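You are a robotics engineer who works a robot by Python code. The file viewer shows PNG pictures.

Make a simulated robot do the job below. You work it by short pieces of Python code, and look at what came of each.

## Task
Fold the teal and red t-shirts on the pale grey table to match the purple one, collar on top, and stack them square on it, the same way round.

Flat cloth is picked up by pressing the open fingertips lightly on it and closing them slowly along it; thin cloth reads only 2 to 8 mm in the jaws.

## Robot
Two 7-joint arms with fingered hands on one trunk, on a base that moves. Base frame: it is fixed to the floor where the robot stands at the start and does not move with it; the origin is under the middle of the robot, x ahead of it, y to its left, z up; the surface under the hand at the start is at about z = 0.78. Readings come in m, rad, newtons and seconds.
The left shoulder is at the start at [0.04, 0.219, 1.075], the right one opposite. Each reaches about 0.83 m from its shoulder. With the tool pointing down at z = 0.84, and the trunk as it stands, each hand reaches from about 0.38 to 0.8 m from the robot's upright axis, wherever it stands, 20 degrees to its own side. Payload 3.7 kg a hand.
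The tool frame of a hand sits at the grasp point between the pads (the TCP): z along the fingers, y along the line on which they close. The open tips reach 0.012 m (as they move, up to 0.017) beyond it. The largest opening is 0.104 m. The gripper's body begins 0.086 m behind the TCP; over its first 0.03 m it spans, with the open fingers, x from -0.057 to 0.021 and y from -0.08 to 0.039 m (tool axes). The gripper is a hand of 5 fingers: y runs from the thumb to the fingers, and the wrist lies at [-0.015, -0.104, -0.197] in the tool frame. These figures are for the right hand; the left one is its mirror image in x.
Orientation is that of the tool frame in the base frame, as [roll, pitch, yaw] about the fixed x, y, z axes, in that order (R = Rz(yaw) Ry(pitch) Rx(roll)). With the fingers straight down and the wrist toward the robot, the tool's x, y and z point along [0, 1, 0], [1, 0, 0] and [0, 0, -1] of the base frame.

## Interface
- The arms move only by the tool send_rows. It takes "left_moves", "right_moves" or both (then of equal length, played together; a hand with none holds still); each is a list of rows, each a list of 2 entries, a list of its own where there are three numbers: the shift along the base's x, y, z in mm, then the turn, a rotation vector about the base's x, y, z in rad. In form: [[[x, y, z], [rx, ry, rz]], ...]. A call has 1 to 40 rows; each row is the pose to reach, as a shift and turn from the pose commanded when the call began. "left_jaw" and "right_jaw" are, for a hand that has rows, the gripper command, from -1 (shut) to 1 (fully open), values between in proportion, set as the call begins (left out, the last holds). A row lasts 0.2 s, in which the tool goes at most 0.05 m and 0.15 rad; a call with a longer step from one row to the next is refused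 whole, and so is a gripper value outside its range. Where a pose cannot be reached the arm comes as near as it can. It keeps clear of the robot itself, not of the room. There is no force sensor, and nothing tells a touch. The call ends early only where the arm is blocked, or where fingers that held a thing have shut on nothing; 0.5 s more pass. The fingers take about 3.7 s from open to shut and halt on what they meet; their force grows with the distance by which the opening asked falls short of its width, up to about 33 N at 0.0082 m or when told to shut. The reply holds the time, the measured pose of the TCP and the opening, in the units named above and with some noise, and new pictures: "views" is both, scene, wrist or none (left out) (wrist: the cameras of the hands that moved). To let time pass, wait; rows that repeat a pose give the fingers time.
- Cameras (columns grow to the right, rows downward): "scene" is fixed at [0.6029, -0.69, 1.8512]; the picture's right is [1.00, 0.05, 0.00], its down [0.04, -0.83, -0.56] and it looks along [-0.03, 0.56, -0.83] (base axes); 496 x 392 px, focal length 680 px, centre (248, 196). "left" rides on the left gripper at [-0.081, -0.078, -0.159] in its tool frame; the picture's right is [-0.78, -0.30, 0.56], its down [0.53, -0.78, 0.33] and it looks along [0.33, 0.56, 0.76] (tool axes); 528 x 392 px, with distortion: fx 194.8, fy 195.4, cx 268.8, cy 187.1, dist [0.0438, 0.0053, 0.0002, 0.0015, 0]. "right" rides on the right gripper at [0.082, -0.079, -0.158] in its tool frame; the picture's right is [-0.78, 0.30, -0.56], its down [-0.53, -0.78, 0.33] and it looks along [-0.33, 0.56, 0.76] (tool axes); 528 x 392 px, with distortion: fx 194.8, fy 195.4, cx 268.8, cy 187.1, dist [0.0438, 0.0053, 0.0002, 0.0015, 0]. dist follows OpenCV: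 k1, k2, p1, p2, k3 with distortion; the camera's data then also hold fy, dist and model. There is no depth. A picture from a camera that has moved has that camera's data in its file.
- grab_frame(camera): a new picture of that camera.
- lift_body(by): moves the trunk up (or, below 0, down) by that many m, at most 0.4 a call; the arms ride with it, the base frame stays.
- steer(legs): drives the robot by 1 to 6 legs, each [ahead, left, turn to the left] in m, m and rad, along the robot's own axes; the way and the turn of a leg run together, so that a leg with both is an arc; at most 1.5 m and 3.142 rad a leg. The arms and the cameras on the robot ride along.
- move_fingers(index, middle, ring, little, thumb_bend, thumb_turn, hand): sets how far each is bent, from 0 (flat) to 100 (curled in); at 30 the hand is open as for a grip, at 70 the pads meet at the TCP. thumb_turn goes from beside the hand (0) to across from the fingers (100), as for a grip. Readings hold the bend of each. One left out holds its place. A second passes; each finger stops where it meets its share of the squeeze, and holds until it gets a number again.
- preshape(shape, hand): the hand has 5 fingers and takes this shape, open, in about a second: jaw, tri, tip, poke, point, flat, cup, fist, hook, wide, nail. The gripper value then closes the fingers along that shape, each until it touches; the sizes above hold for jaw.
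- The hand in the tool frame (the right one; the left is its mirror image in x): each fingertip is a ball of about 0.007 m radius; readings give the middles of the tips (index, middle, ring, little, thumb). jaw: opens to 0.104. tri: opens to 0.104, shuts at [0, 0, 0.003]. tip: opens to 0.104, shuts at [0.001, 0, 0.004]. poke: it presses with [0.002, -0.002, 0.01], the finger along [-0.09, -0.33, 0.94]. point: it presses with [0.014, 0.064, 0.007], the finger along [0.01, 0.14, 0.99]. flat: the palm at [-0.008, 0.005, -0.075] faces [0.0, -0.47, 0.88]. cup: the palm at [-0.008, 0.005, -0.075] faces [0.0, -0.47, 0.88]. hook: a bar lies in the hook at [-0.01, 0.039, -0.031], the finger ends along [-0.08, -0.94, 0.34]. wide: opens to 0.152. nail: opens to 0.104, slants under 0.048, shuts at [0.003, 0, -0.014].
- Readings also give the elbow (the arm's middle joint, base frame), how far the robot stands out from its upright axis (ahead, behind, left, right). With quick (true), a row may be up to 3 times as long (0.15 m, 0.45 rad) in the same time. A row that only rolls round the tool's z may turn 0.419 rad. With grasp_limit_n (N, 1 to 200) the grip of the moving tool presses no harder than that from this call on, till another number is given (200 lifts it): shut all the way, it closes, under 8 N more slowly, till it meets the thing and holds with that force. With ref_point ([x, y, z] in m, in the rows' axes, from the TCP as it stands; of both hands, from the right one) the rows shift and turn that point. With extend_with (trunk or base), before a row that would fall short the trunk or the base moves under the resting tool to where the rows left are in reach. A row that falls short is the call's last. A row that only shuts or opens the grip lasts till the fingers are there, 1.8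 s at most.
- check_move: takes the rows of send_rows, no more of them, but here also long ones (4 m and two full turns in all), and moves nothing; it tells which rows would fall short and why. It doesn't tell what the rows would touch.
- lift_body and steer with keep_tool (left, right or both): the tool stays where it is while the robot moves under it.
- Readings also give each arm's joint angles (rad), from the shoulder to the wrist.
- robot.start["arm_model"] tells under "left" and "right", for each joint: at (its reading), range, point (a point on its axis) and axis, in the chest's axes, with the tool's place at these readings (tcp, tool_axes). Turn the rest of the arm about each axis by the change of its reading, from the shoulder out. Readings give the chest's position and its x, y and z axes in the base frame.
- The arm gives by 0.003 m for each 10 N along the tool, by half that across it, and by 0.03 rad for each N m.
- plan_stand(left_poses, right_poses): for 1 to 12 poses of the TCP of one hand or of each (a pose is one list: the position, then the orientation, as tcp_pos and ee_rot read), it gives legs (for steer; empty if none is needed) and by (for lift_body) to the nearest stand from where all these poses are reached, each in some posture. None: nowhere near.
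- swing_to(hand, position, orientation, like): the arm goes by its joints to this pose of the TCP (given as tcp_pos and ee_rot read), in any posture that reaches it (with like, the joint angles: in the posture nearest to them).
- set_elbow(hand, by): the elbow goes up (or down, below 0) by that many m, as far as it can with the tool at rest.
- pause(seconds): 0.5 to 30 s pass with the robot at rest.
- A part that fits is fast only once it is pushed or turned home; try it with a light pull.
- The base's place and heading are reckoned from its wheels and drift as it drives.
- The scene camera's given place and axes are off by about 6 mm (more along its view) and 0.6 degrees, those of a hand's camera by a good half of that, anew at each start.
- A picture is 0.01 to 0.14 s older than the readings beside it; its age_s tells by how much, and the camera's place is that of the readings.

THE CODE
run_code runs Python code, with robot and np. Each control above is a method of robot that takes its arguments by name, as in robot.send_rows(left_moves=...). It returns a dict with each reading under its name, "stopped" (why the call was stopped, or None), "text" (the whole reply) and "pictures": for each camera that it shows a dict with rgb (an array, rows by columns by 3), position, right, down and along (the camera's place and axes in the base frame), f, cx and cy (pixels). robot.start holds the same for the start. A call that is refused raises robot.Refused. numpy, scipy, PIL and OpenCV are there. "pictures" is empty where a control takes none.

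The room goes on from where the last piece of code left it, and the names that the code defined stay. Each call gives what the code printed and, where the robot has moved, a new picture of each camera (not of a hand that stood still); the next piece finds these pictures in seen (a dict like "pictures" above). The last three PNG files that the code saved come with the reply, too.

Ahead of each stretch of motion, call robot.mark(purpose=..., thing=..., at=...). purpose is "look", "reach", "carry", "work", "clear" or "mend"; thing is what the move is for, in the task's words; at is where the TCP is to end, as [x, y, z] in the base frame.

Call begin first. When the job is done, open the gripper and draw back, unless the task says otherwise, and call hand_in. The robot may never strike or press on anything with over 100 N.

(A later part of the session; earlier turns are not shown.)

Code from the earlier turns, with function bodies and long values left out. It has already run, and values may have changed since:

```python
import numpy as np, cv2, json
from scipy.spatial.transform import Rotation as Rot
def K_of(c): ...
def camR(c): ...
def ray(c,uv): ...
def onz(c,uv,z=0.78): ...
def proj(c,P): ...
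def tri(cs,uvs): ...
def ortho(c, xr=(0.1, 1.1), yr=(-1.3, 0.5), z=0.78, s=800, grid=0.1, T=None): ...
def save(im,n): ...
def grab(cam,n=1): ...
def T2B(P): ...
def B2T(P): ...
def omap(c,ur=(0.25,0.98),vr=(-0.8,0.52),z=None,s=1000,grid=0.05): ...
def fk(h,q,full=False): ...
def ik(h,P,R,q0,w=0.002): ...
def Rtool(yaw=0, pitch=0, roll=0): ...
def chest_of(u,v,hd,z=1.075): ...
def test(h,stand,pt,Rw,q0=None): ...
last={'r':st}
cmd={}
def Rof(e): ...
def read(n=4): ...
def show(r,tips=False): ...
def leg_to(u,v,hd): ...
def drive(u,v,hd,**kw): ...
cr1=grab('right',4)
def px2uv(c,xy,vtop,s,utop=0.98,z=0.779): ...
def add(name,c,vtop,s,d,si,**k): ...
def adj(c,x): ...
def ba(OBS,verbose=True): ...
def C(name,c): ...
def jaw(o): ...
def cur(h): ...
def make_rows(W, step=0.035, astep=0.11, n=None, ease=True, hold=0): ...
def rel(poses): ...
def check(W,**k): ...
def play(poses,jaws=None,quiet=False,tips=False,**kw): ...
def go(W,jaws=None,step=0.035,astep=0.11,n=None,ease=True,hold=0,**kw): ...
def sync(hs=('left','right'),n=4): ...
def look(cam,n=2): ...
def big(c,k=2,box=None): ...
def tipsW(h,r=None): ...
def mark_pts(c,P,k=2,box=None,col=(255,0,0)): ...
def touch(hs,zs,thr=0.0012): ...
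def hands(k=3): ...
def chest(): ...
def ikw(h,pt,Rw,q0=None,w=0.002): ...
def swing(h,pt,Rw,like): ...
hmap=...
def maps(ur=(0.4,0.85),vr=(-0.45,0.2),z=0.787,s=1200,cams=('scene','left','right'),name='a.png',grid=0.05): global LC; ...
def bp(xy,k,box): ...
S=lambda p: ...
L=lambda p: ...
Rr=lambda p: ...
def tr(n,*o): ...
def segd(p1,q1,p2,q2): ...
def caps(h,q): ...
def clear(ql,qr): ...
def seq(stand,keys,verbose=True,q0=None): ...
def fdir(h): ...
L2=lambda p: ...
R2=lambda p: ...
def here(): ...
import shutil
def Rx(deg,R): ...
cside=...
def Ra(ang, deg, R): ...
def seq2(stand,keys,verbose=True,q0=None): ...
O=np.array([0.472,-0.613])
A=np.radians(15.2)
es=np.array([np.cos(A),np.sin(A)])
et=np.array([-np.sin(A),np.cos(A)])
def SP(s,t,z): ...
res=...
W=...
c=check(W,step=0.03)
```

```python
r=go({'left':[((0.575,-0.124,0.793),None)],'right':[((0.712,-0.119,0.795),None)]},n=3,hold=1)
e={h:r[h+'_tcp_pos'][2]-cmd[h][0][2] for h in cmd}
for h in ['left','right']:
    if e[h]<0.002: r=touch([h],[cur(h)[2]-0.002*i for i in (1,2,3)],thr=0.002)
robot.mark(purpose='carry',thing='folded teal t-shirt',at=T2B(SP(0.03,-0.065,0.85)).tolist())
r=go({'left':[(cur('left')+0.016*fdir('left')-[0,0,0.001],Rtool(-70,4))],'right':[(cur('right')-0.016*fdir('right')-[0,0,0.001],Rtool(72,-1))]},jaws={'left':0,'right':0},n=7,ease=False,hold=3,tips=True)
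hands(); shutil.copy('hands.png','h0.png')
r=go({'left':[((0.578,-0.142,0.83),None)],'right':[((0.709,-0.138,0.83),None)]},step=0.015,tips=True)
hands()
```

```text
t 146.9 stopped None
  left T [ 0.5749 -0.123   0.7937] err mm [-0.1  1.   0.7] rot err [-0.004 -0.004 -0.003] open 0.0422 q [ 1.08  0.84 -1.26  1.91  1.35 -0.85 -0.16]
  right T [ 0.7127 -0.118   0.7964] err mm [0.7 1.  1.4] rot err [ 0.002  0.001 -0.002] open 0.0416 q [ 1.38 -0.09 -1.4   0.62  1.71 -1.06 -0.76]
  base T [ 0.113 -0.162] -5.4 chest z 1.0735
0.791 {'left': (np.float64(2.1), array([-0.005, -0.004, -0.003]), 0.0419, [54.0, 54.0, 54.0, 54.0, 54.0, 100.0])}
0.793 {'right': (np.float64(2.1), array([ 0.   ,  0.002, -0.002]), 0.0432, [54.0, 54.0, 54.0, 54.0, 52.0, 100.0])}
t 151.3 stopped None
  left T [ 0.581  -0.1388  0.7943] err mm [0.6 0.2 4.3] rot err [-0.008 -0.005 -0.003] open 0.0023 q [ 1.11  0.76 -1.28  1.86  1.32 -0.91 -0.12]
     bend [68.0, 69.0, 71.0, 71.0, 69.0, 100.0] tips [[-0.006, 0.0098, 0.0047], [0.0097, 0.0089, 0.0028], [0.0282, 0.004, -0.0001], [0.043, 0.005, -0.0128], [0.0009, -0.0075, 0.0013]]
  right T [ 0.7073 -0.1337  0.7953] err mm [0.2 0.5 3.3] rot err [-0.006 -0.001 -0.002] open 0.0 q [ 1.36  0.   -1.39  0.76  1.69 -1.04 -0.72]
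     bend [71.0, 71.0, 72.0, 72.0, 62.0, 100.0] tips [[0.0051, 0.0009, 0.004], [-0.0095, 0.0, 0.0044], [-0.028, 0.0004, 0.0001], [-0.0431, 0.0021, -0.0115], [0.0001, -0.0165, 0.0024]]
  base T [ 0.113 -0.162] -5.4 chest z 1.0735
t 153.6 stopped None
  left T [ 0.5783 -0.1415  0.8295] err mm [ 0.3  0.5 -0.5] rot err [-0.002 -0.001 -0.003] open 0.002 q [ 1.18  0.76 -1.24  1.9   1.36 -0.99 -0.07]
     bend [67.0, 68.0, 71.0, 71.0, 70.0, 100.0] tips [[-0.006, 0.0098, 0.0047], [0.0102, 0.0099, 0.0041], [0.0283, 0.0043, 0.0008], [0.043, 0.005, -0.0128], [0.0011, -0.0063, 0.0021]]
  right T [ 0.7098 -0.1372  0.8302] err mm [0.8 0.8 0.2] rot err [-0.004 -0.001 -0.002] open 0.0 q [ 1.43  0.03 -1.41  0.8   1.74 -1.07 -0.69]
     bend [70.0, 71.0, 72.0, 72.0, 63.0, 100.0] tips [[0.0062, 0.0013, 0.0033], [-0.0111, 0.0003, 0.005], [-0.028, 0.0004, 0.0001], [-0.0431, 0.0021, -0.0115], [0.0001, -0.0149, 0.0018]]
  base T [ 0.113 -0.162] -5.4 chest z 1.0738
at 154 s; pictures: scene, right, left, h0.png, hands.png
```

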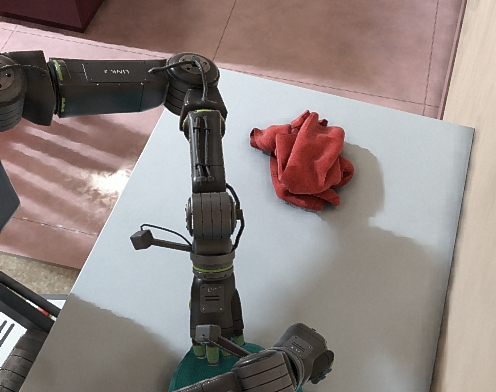

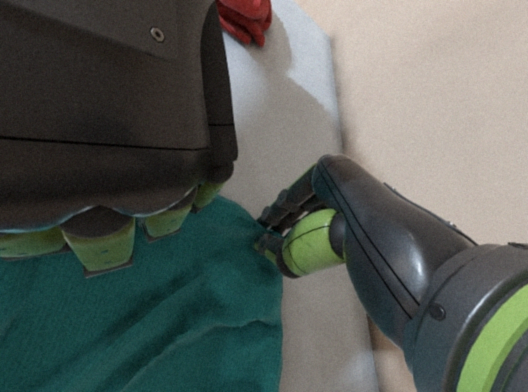

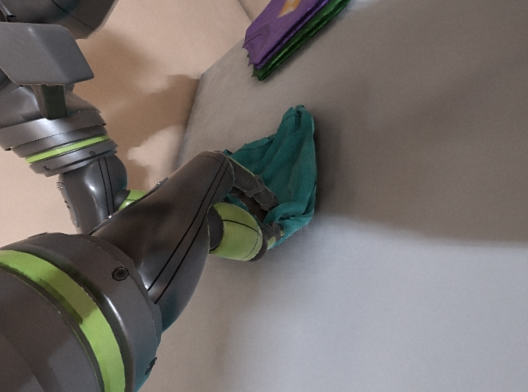

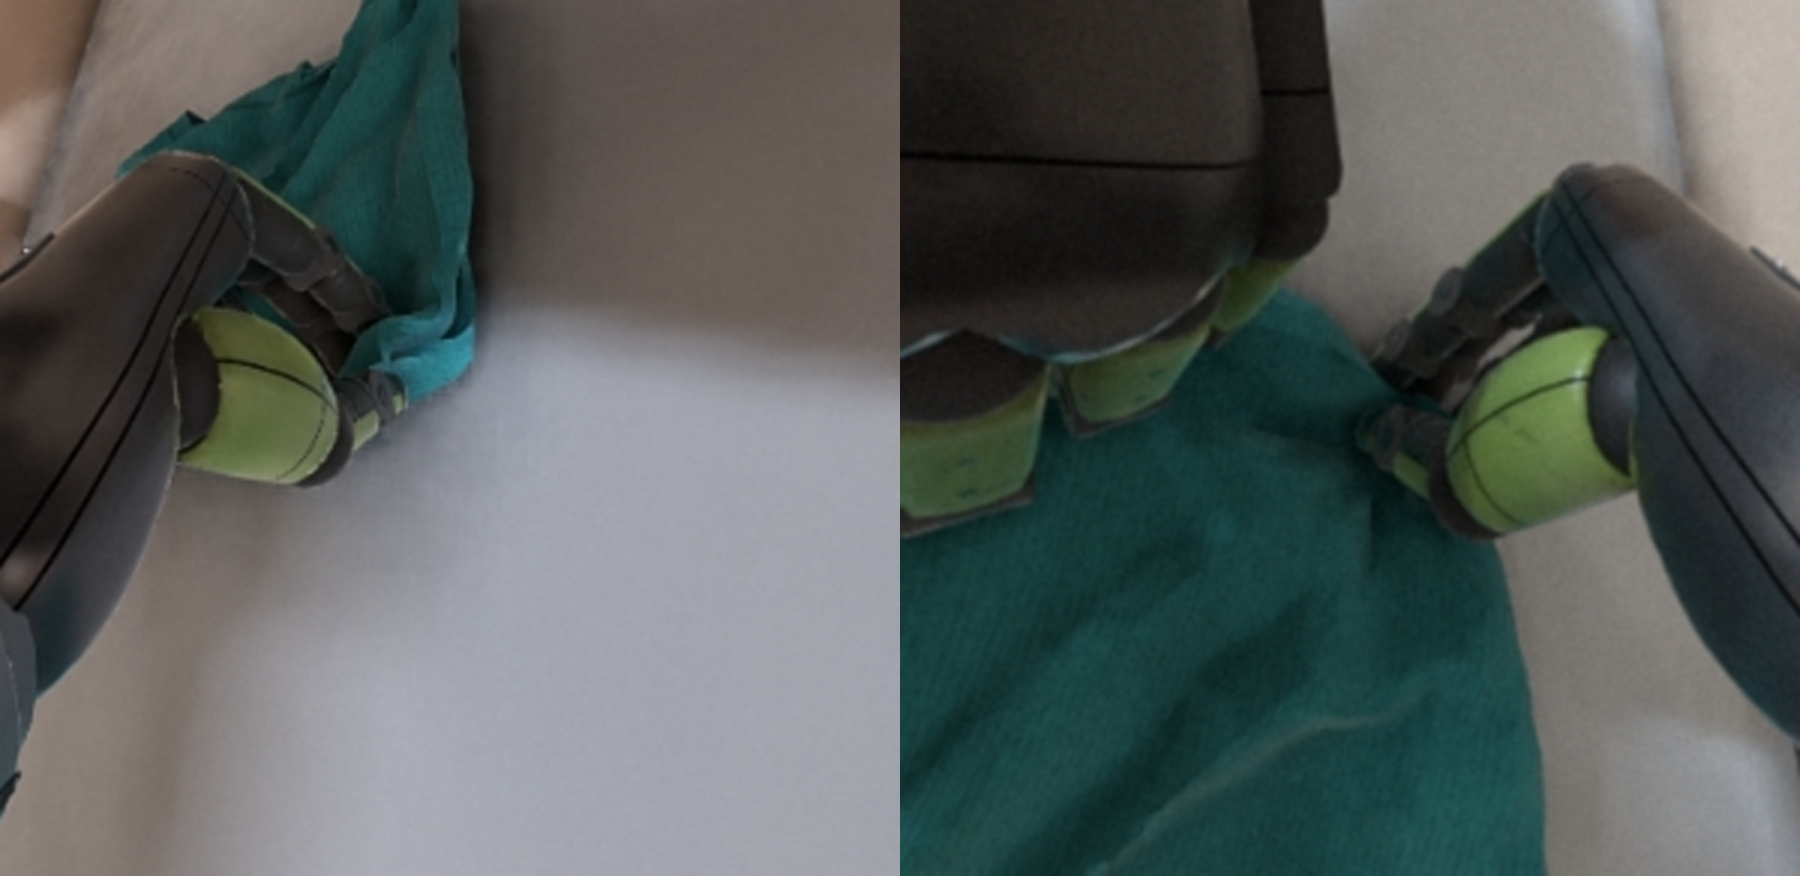

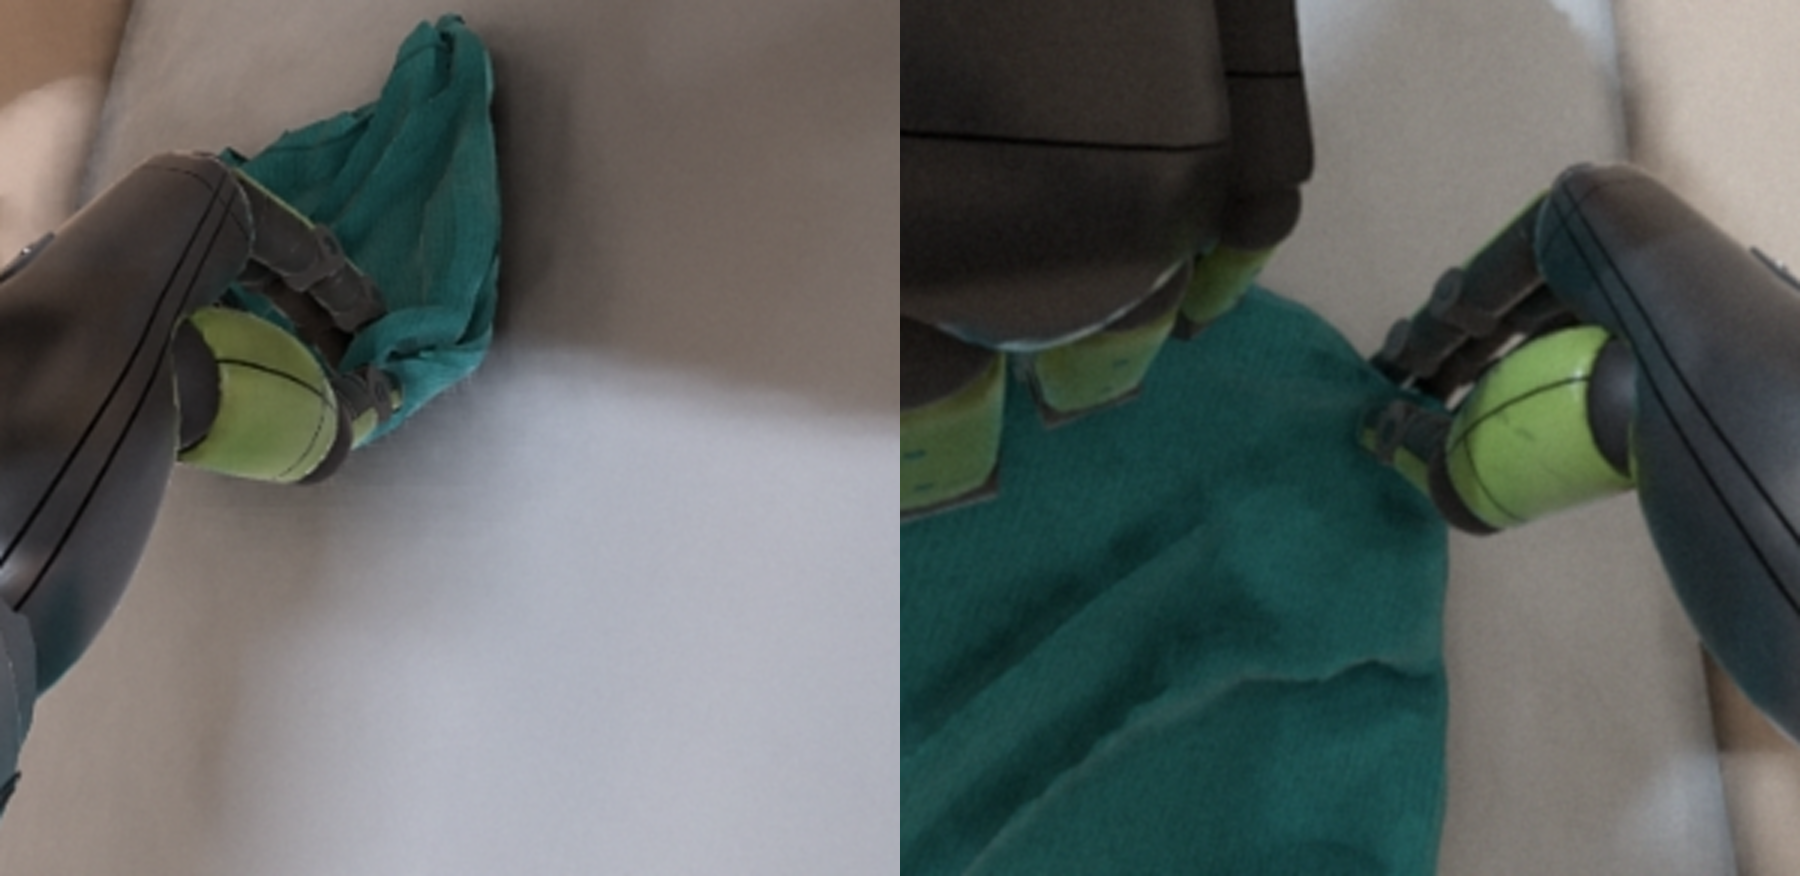

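```python
W={'left':[((0.576,-0.16,0.88),None),((0.576,-0.205,0.935),None)],'right':[((0.712,-0.157,0.88),None),((0.712,-0.203,0.935),None)]}
r=go(W,step=0.022,tips=True)
hands()
```

```text
t 156.4 stopped None
  left T [ 0.5767 -0.2052  0.9349] err mm [ 0.7 -0.2 -0.1] rot err [-0.002 -0.001 -0.003] open 0.002 q [ 1.41  0.56 -1.2   1.83  1.43 -1.17  0.11]
     bend [67.0, 68.0, 71.0, 71.0, 70.0, 100.0] tips [[-0.006, 0.0098, 0.0047], [0.0102, 0.0099, 0.0041], [0.0283, 0.0043, 0.0008], [0.043, 0.005, -0.0128], [0.0021, -0.0062, 0.0016]]
  right T [ 0.7121 -0.2019  0.9347] err mm [ 0.1  1.1 -0.3] rot err [-0.004 -0.001 -0.002] open 0.0 q [ 1.59  0.18 -1.35  0.88  1.82 -1.25 -0.68]
     bend [70.0, 71.0, 72.0, 72.0, 63.0, 100.0] tips [[0.0062, 0.0013, 0.0033], [-0.0111, 0.0003, 0.005], [-0.028, 0.0004, 0.0001], [-0.0431, 0.0021, -0.0115], [0.0001, -0.0149, 0.0018]]
  base T [ 0.113 -0.162] -5.4 chest z 1.075
at 156 s; pictures: scene, right, left, hands.png
```

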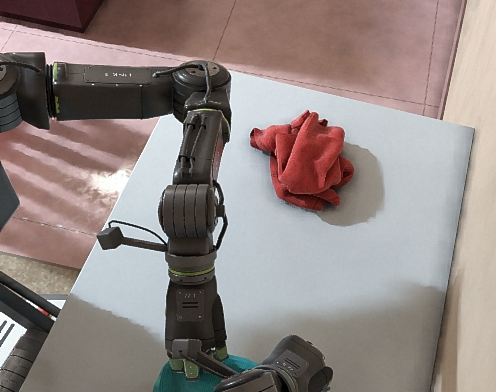

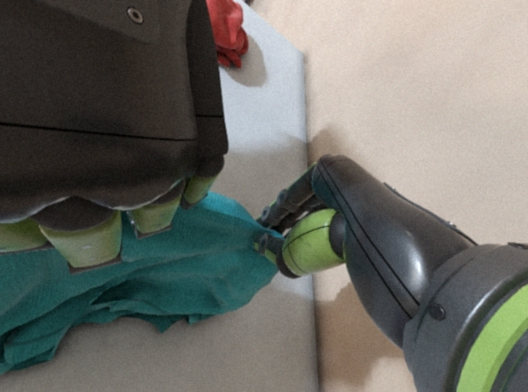

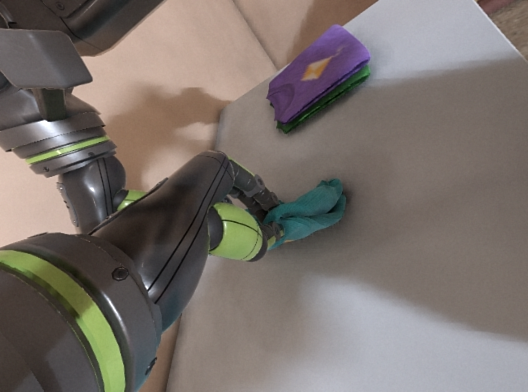

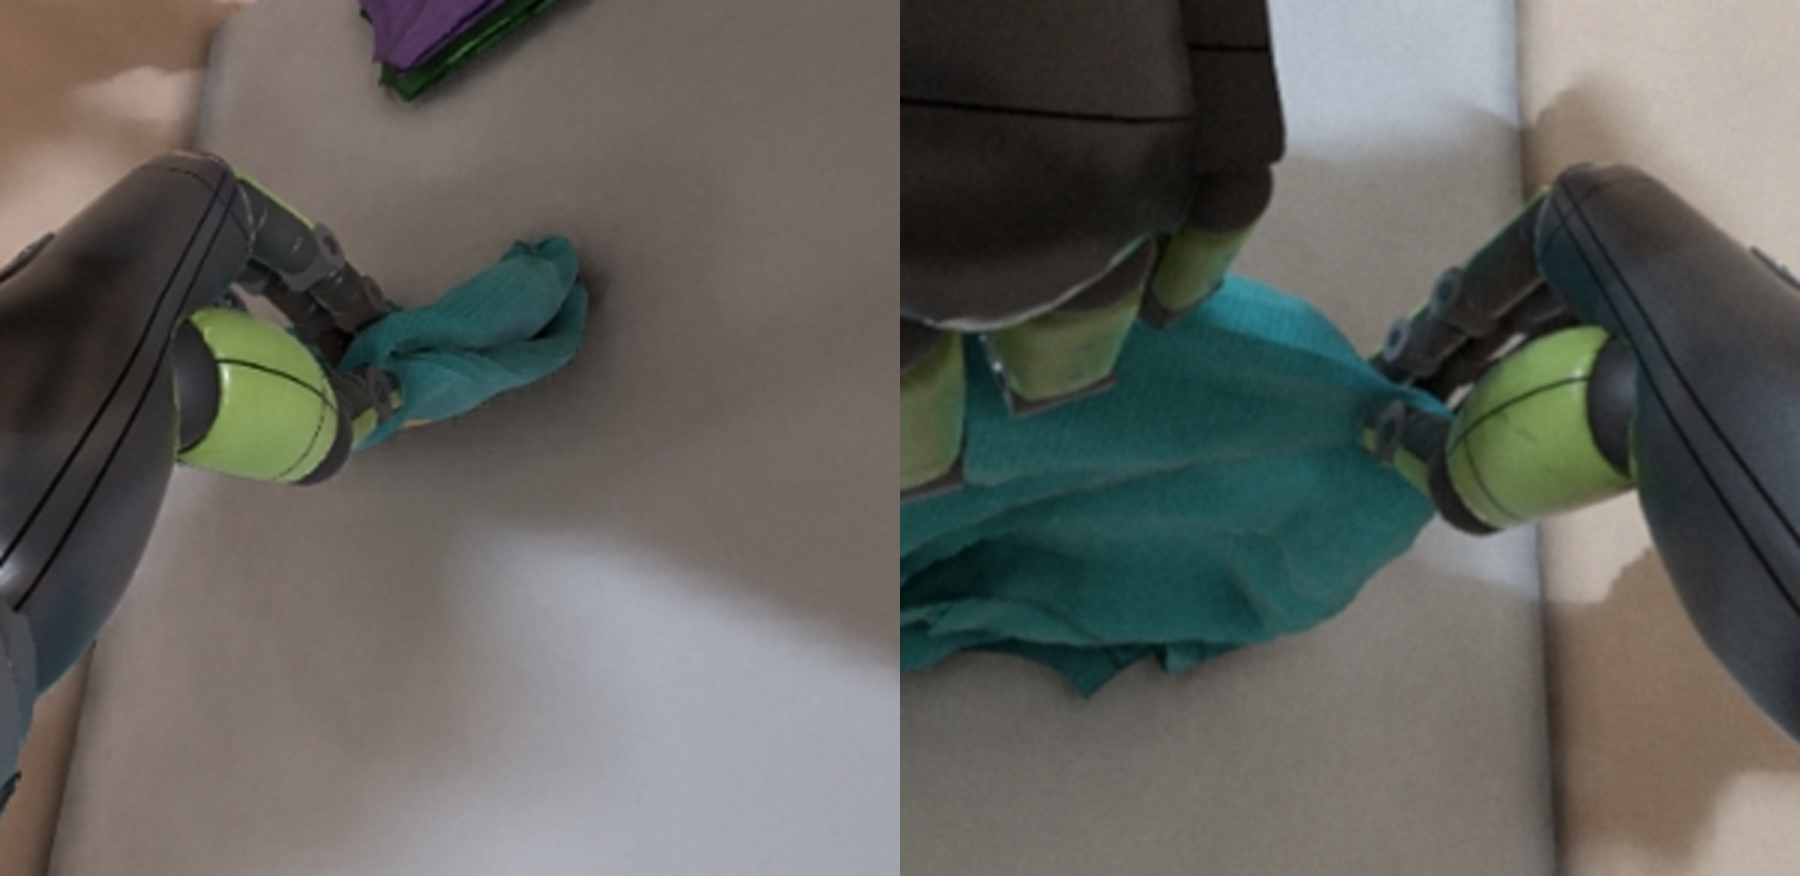

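```python
here()
```

```text
at 156 s; pictures: none, as the robot has not moved
```

```python
print(here(), cur('left'), cur('right'))
cL=look('left',4); cR=look('right',4); cS=look('scene',3)
save(big(cL,3),'l.png'); save(big(cR,2),'r.png'); save(big(cS,2),'s.png')
```

```text
(np.float64(0.1132626899500502), np.float64(-0.16190214039745982), np.float64(-5.397297506657307), 1.075) [ 0.576 -0.205  0.935] [ 0.712 -0.203  0.935]
at 156 s; pictures: l.png, r.png, s.png
```

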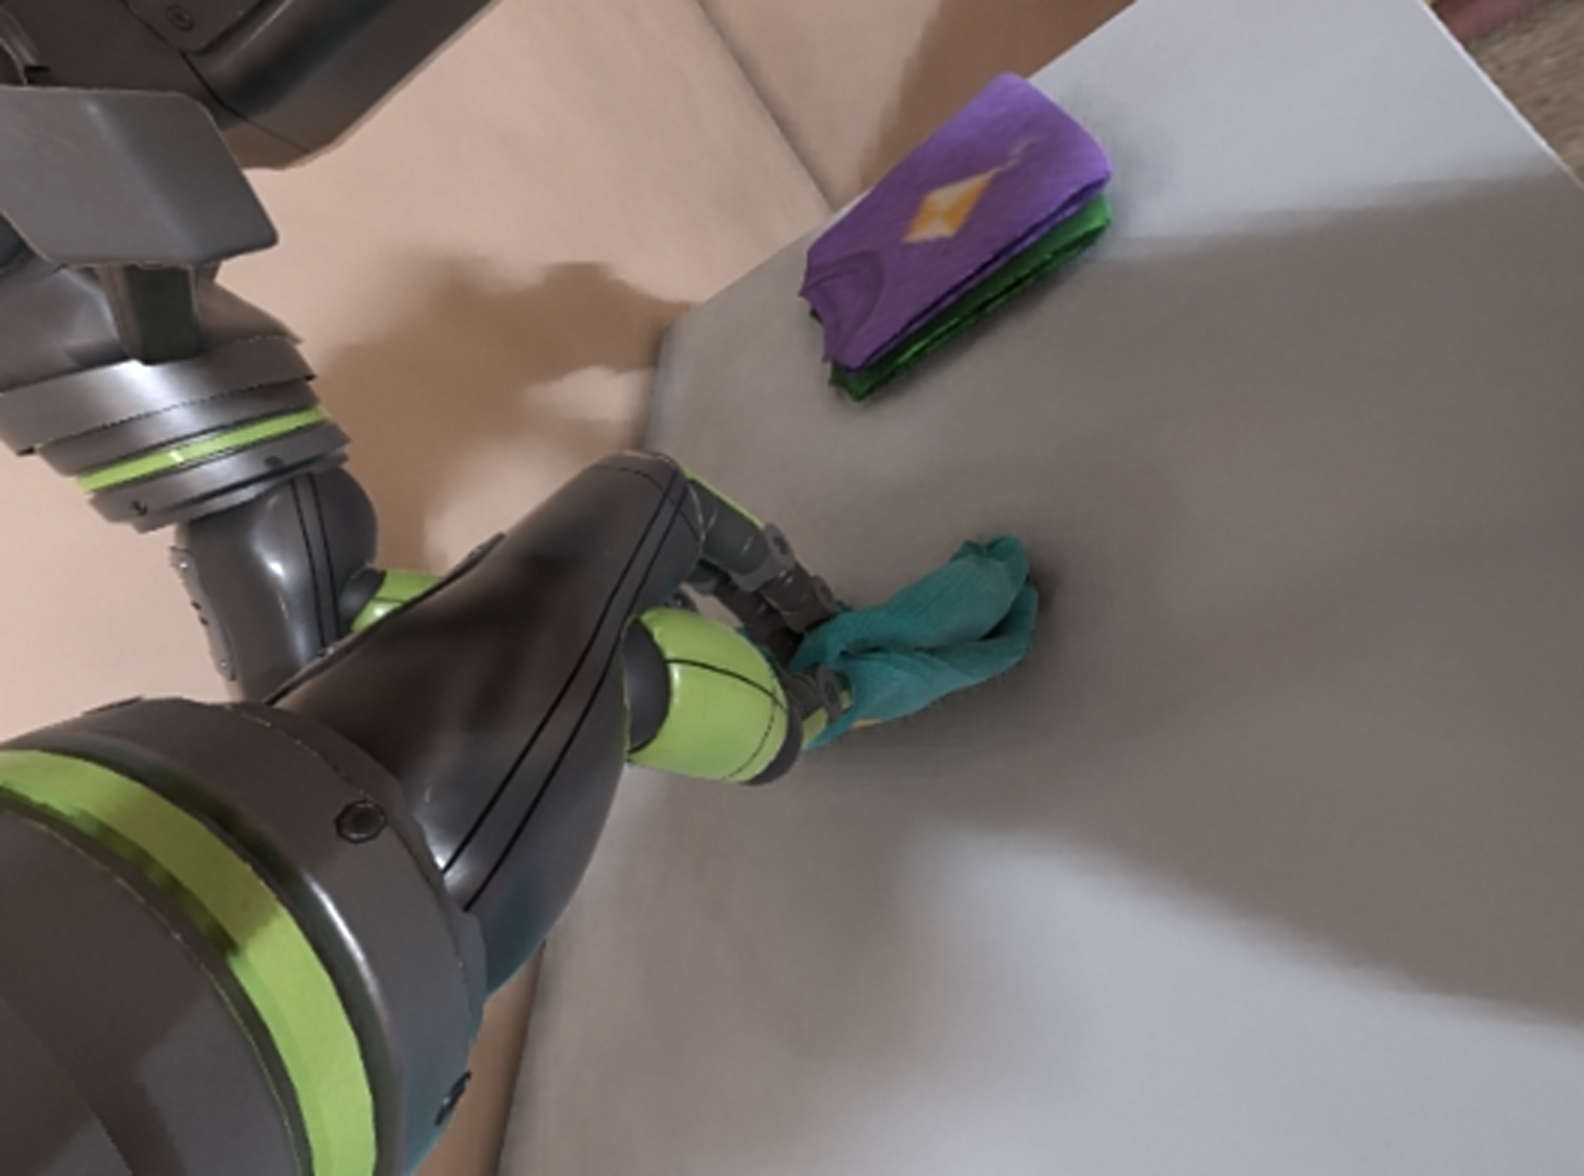

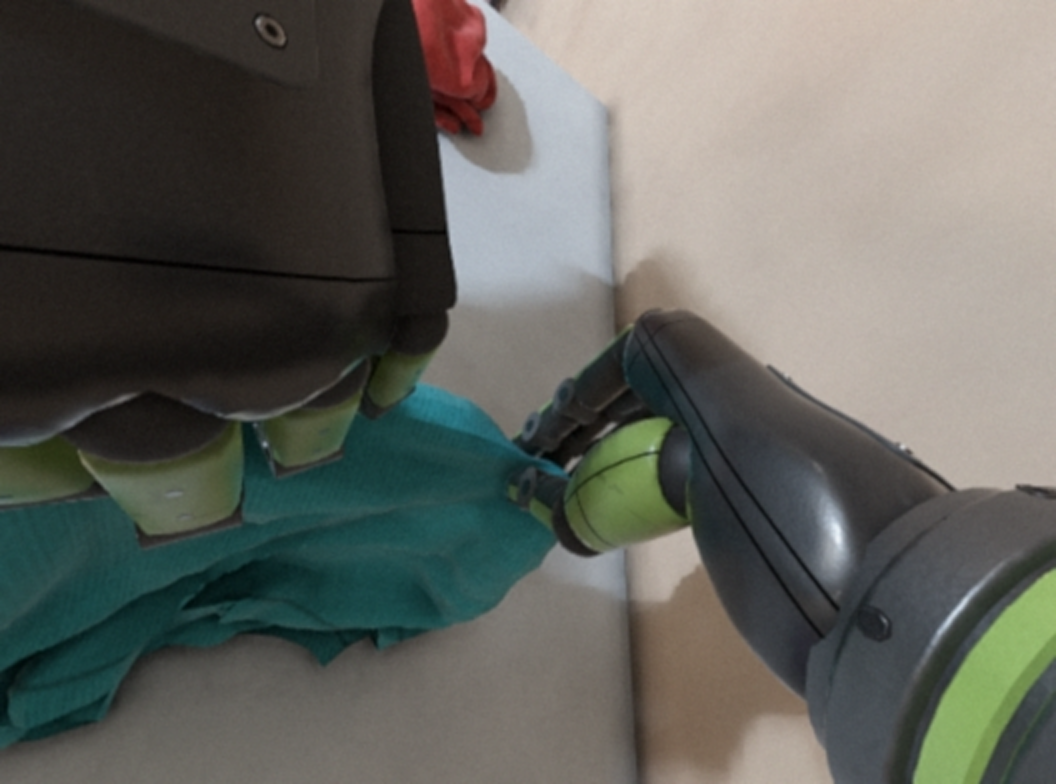

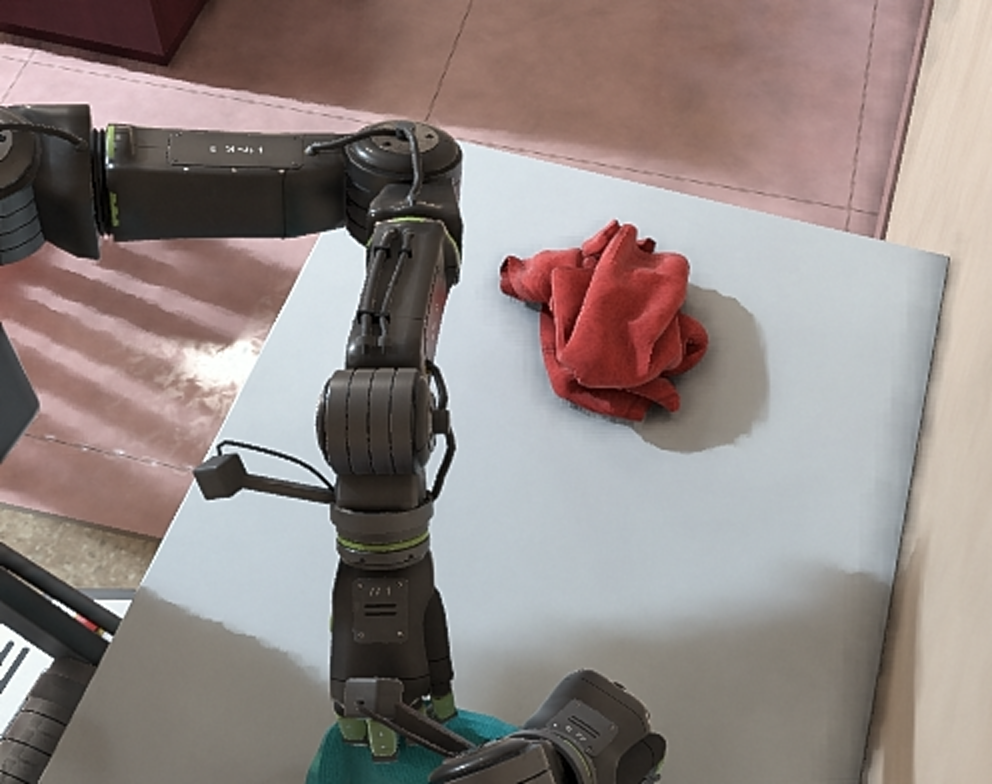

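```python
def pmap(c,z=0.81,ur=(0.38,0.78),vr=(-0.8,-0.4),s=2000,outline=True):
    im=omap(c,ur,vr,z,s,0.05)
    if outline:
        pts=[SP(0,0.0935,z),SP(0,-0.0935,z),SP(0.195,-0.0935,z),SP(0.218,-0.05,z),SP(0.218,0.05,z),SP(0.195,0.0935,z)]
        px=np.array([[(vr[1]-p[1])*s,(ur[1]-p[0])*s] for p in pts]).round().astype(np.int32)
        im=np.ascontiguousarray(im); cv2.polylines(im,[px],True,(255,255,0),1)
    return im
save(np.hstack([pmap(cL,0.81),pmap(cL,0.782)]),'a.png')
save(big(cL,6,(240,10,400,150)),'l.png')
```

```text
at 156 s; pictures: a.png, l.png
```

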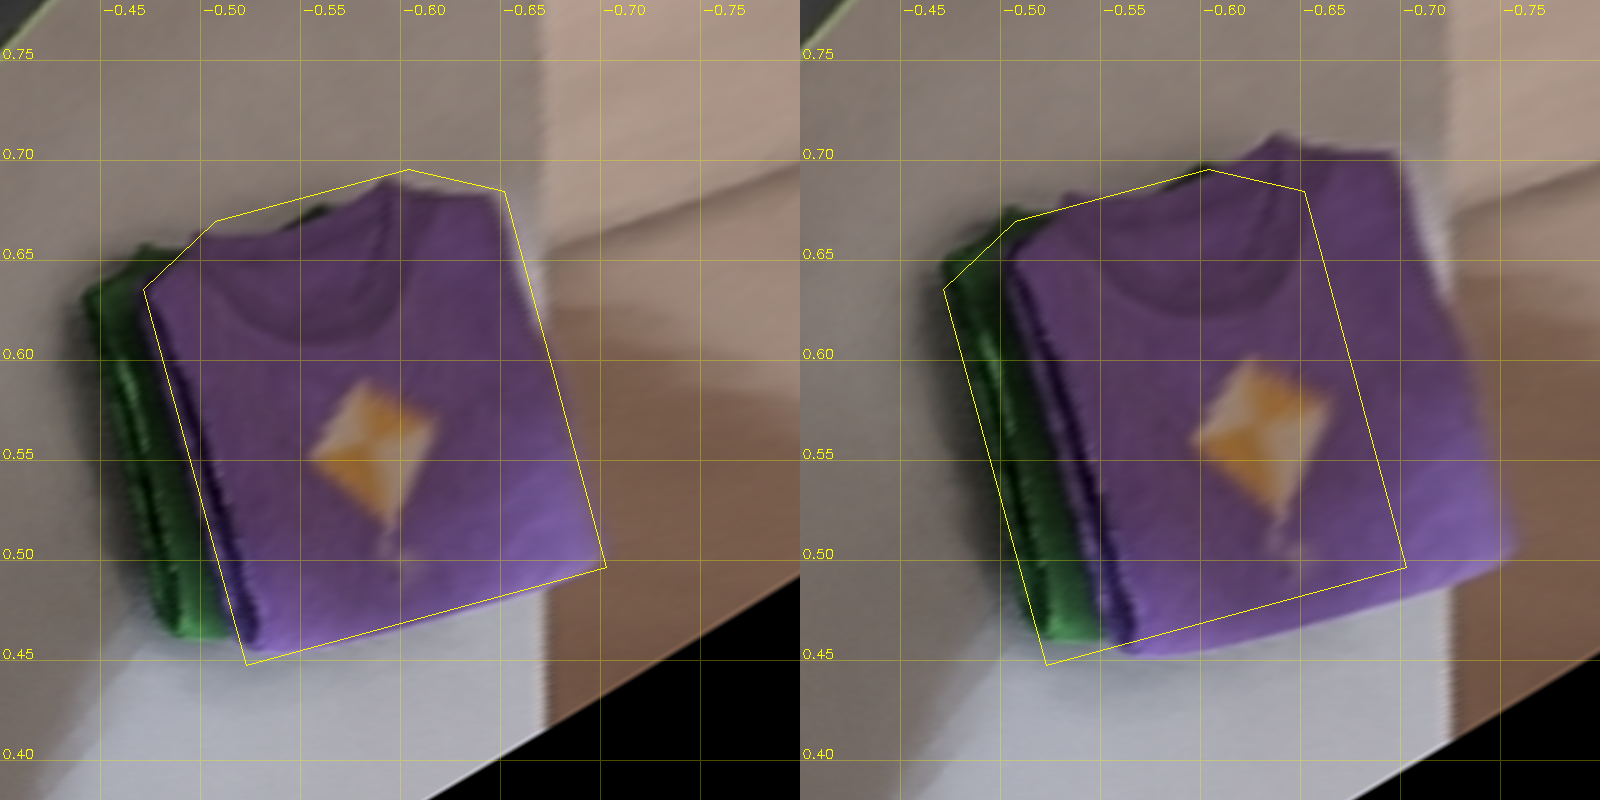

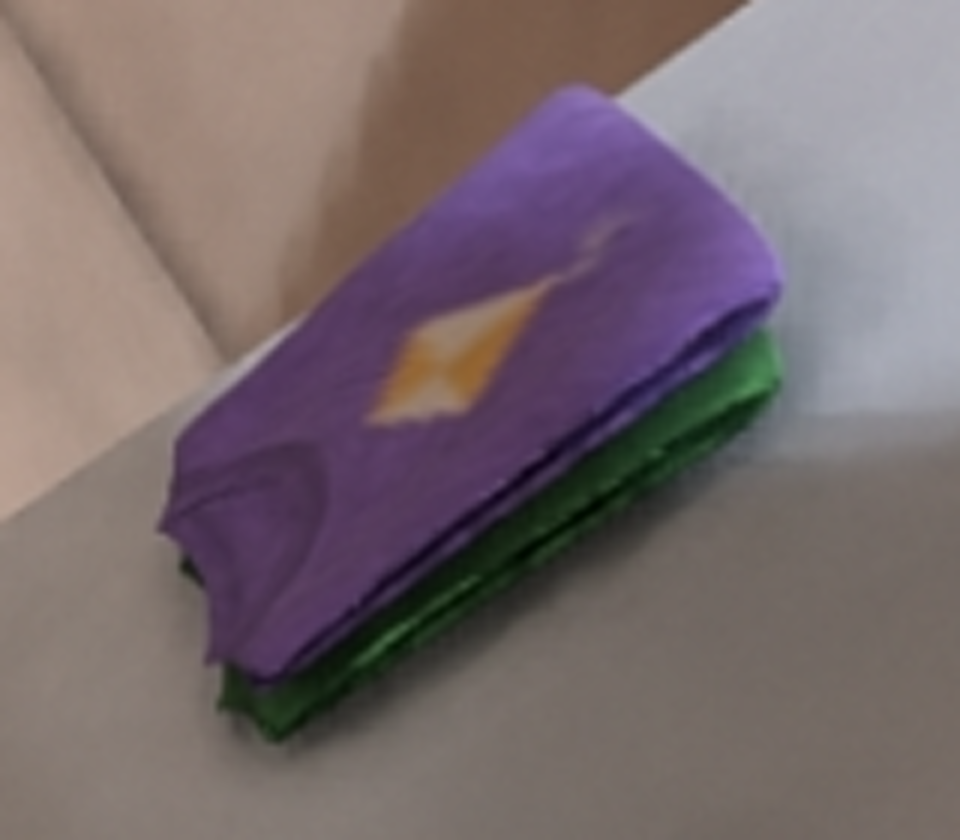

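```python
keys=[[((0.59,-0.27,1.02),Rtool(-85,2)),((0.70,-0.34,1.02),Rtool(55,0))]]
print(seq2(here(),keys)[:3])
W={'left':[((0.578,-0.225,0.985),Rtool(-73,3)),((0.585,-0.255,1.02),Rtool(-85,2))],'right':[((0.712,-0.235,0.985),Rtool(68,0)),((0.705,-0.318,1.02),Rtool(55,0))]}
r=check(W,step=0.022,astep=0.08)
```

```text
l e=0 q=[ 1.6  0.2 -1.1  1.4  1.7 -1.4 -0.2] el=[0.49 0.08 1.09] r e=0 q=[ 1.7  0.5 -1.3  1.1  1.8 -1.3 -0.5] el=[ 0.4  -0.55  1.12] clr=43 fing-palm
(np.float64(0.0), np.float64(0.043), np.float64(1.087))
9 rows: every row is in reach
left fingertips at the last pose, as now bent (base frame): [[0.492, -0.406, 1.016], [0.507, -0.409, 1.016], [0.526, -0.406, 1.019], [0.541, -0.409, 1.033], [0.502, -0.391, 1.018]]
right fingertips at the last pose, as now bent (base frame): [[0.596, -0.484, 1.016], [0.608, -0.498, 1.015], [0.617, -0.51, 1.02], [0.628, -0.521, 1.032], [0.588, -0.499, 1.018]]
at 156 s; pictures: scene
```

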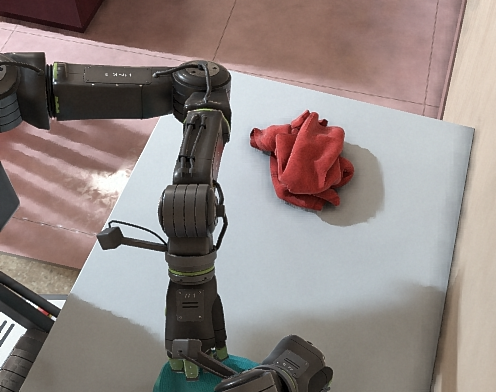

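```python
ST=(0.09,-0.39,-12,1.075)
def ride(p,R,frm,to):
    a=np.radians(to[2]-frm[2]); c,s=np.cos(a),np.sin(a); d=np.array(p[:2])-frm[:2]
    return ((to[0]+c*d[0]-s*d[1],to[1]+s*d[0]+c*d[1],p[2]), Rot.from_euler('z',a).as_matrix()@R)
H=here()
sL=(SP(0.225,0.067,1.03),Ra(15,10,Rtool(-120,0))); sR=(SP(0.225,-0.067,1.03),Ra(15,10,Rtool(20,0)))
eL=ride(*sL,np.array(ST),H); eR=ride(*sR,np.array(ST),H); print(eL[0],eR[0])
def pair(cu,cv,ang,z,w=0.067):
    d=np.array([np.cos(np.radians(ang)),np.sin(np.radians(ang))])*w
    return (cu+d[0],cv+d[1],z),(cu-d[0],cv-d[1],z)
p1=pair(0.646,-0.222,178,0.98); p2=pair(0.665,-0.245,160,1.02); p3=pair(0.70,-0.253,135,1.03)
keys=[[(p1[0],Rtool(-72,3)),(p1[1],Rtool(70,0))],[(p2[0],Ra(40,3,Rtool(-84,0))),(p2[1],Ra(40,3,Rtool(58,0)))],[(p3[0],Ra(30,7,Rtool(-99,0))),(p3[1],Ra(30,7,Rtool(42,0)))],[eL,eR]]
o=seq2(H,keys); print(o[:3])
zs=0.815
lay=[[sL,sR]]+[[(SP(s,0.067,zs+h),Ra(15,tl,Rtool(-120,0))),(SP(s,-0.067,zs+h),Ra(15,tl,Rtool(20,0)))] for s,h,tl in [(0.215,0.185,15),(0.17,0.158,18),(0.12,0.12,23),(0.075,0.075,30),(0.035,0.035,35)]]
print(seq2(ST,lay,q0=o[3])[:3])
Wlift={'left':[k[0] for k in keys],'right':[k[1] for k in keys]}
r=check(Wlift,step=0.022,astep=0.08)
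```

```text
(np.float64(0.7023912386538204), np.float64(-0.19372417460771796), 1.03) (np.float64(0.7521603969942057), np.float64(-0.3181389280660184), 1.03)
 l e=0 q=[ 1.5  0.5 -1.2  1.7  1.5 -1.3  0.1] el=[0.47 0.15 1.06] r e=0 q=[ 1.6  0.2 -1.3  0.8  1.9 -1.3 -0.7] el=[ 0.44 -0.46  1.11] clr=36 palm-cam
 l e=0 q=[ 1.6  0.3 -1.1  1.4  1.7 -1.4 -0.3] el=[0.48 0.11 1.09] r e=0 q=[ 1.7  0.3 -1.3  0.9  1.8 -1.3 -0.5] el=[ 0.43 -0.49  1.12] clr=39 palm-cam
 l e=0 q=[ 1.6  0.2 -1.1  1.1  1.7 -1.6 -0.8] el=[0.49 0.08 1.11] r e=0 q=[ 1.7  0.4 -1.4  1.1  1.7 -1.1 -0.2] el=[ 0.41 -0.52  1.12] clr=44 fing-palm
 l e=0 q=[ 1.7  0.  -1.1  0.5  1.7 -1.7 -1.3] el=[0.48 0.01 1.14] r e=0 q=[ 1.7  0.5 -1.4  1.2  1.5 -1.   0.2] el=[ 0.4  -0.55  1.13] clr=45 fing-palm
(np.float64(0.0001), np.float64(0.036), np.float64(1.064))
 l e=0 q=[ 1.7  0.  -1.1  0.5  1.7 -1.7 -1.3] el=[ 0.47 -0.26  1.14] r e=0 q=[ 1.7  0.5 -1.4  1.2  1.5 -1.   0.2] el=[ 0.33 -0.8   1.13] clr=45 fing-palm
 l e=0 q=[ 1.6  0.1 -1.1  0.8  1.7 -1.6 -1.2] el=[ 0.49 -0.22  1.11] r e=0 q=[ 1.7  0.6 -1.4  1.4  1.3 -0.9  0.3] el=[ 0.31 -0.83  1.1 ] clr=45 fing-palm
 l e=0 q=[ 1.6  0.2 -1.2  1.2  1.6 -1.5 -1. ] el=[ 0.49 -0.2   1.08] r e=0 q=[ 1.6  0.8 -1.4  1.7  1.2 -0.8  0.5] el=[ 0.27 -0.87  1.08] clr=45 fing-palm
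 l e=0 q=[ 1.5  0.3 -1.2  1.5  1.5 -1.4 -0.8] el=[ 0.49 -0.18  1.06] r e=0 q=[ 1.4  1.  -1.4  1.9  1.  -0.7  0.6] el=[ 0.22 -0.9   1.05] clr=45 fing-palm
 l e=0 q=[ 1.4  0.3 -1.3  1.7  1.3 -1.4 -0.6] el=[ 0.49 -0.19  1.04] r e=0 q=[ 1.2  1.1 -1.3  2.1  0.6 -0.6  0.8] el=[ 0.16 -0.91  1.02] clr=45 fing-palm
 l e=0 q=[ 1.4  0.2 -1.4  1.8  1.1 -1.4 -0.4] el=[ 0.49 -0.2   1.02] r e=0 q=[ 0.8  1.2 -1.2  2.2  0.1 -0.4  1.1] el=[ 0.11 -0.92  1.  ] clr=45 fing-palm
(np.float64(0.0001), np.float64(0.045), np.float64(0.999))
16 rows: every row is in reach
left fingertips at the last pose, as now bent (base frame): [[0.618, -0.373, 1.024], [0.631, -0.383, 1.026], [0.648, -0.389, 1.032], [0.656, -0.4, 1.048], [0.635, -0.364, 1.029]]
right fingertips at the last pose, as now bent (base frame): [[0.645, -0.495, 1.026], [0.649, -0.513, 1.026], [0.65, -0.529, 1.031], [0.653, -0.543, 1.043], [0.63, -0.504, 1.026]]
at 156 s; pictures: scene
```

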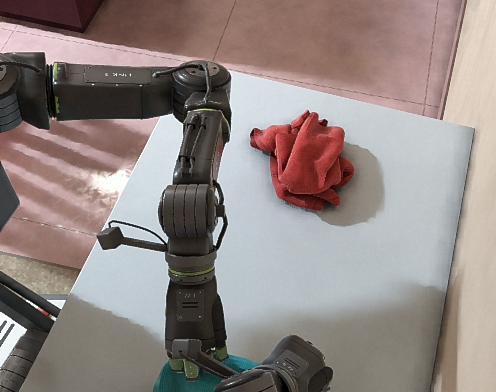

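```python
robot.mark(purpose='carry',thing='teal t-shirt',at=T2B(SP(0.03,0.067,0.85)).tolist())
r=go(Wlift,step=0.022,astep=0.08)
cL=look('left',3); cR=look('right',4)
save(np.hstack([big(cL,2),big(cR,2)]),'a.png')
```

```text
t 160.1 stopped None
  left T [ 0.7028 -0.1963  1.0303] err mm [ 0.5 -2.6  0.3] rot err [-0.007  0.001 -0.004] open 0.0017 q [ 1.74  0.04 -1.1   0.56  1.75 -1.72 -1.3 ]
  right T [ 0.7524 -0.3175  1.0304] err mm [0.2 0.7 0.4] rot err [ 0.002 -0.002 -0.003] open 0.0 q [ 1.76  0.52 -1.43  1.26  1.46 -1.03  0.24]
  base T [ 0.113 -0.162] -5.4 chest z 1.0734
at 161 s; pictures: scene, right, left
```

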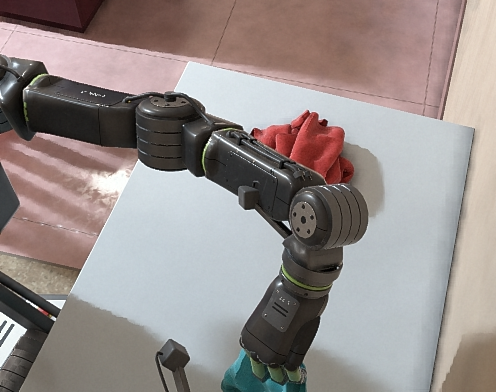

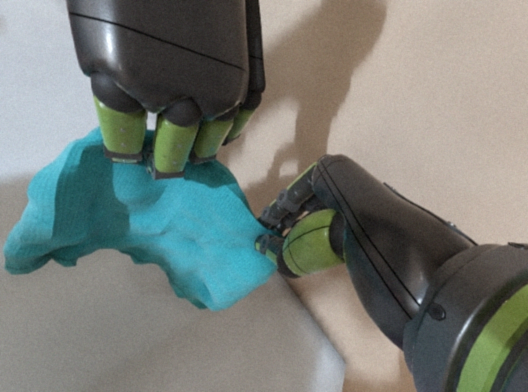

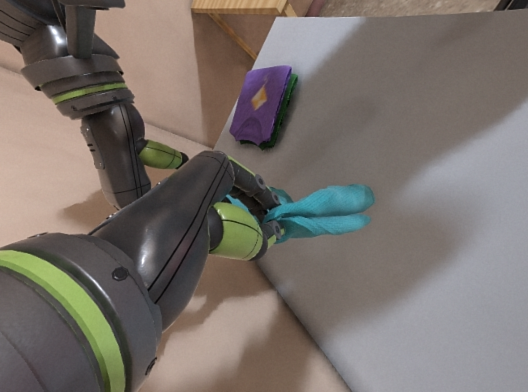

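```python
save(big(cR,3,(0,100,330,340)),'r.png'); save(big(cL,4,(200,40,420,280)),'l.png')
save(np.hstack([pmap(cL,0.81),pmap(cL,0.78)]),'a.png')
```

```text
at 161 s; pictures: r.png, l.png, a.png
```

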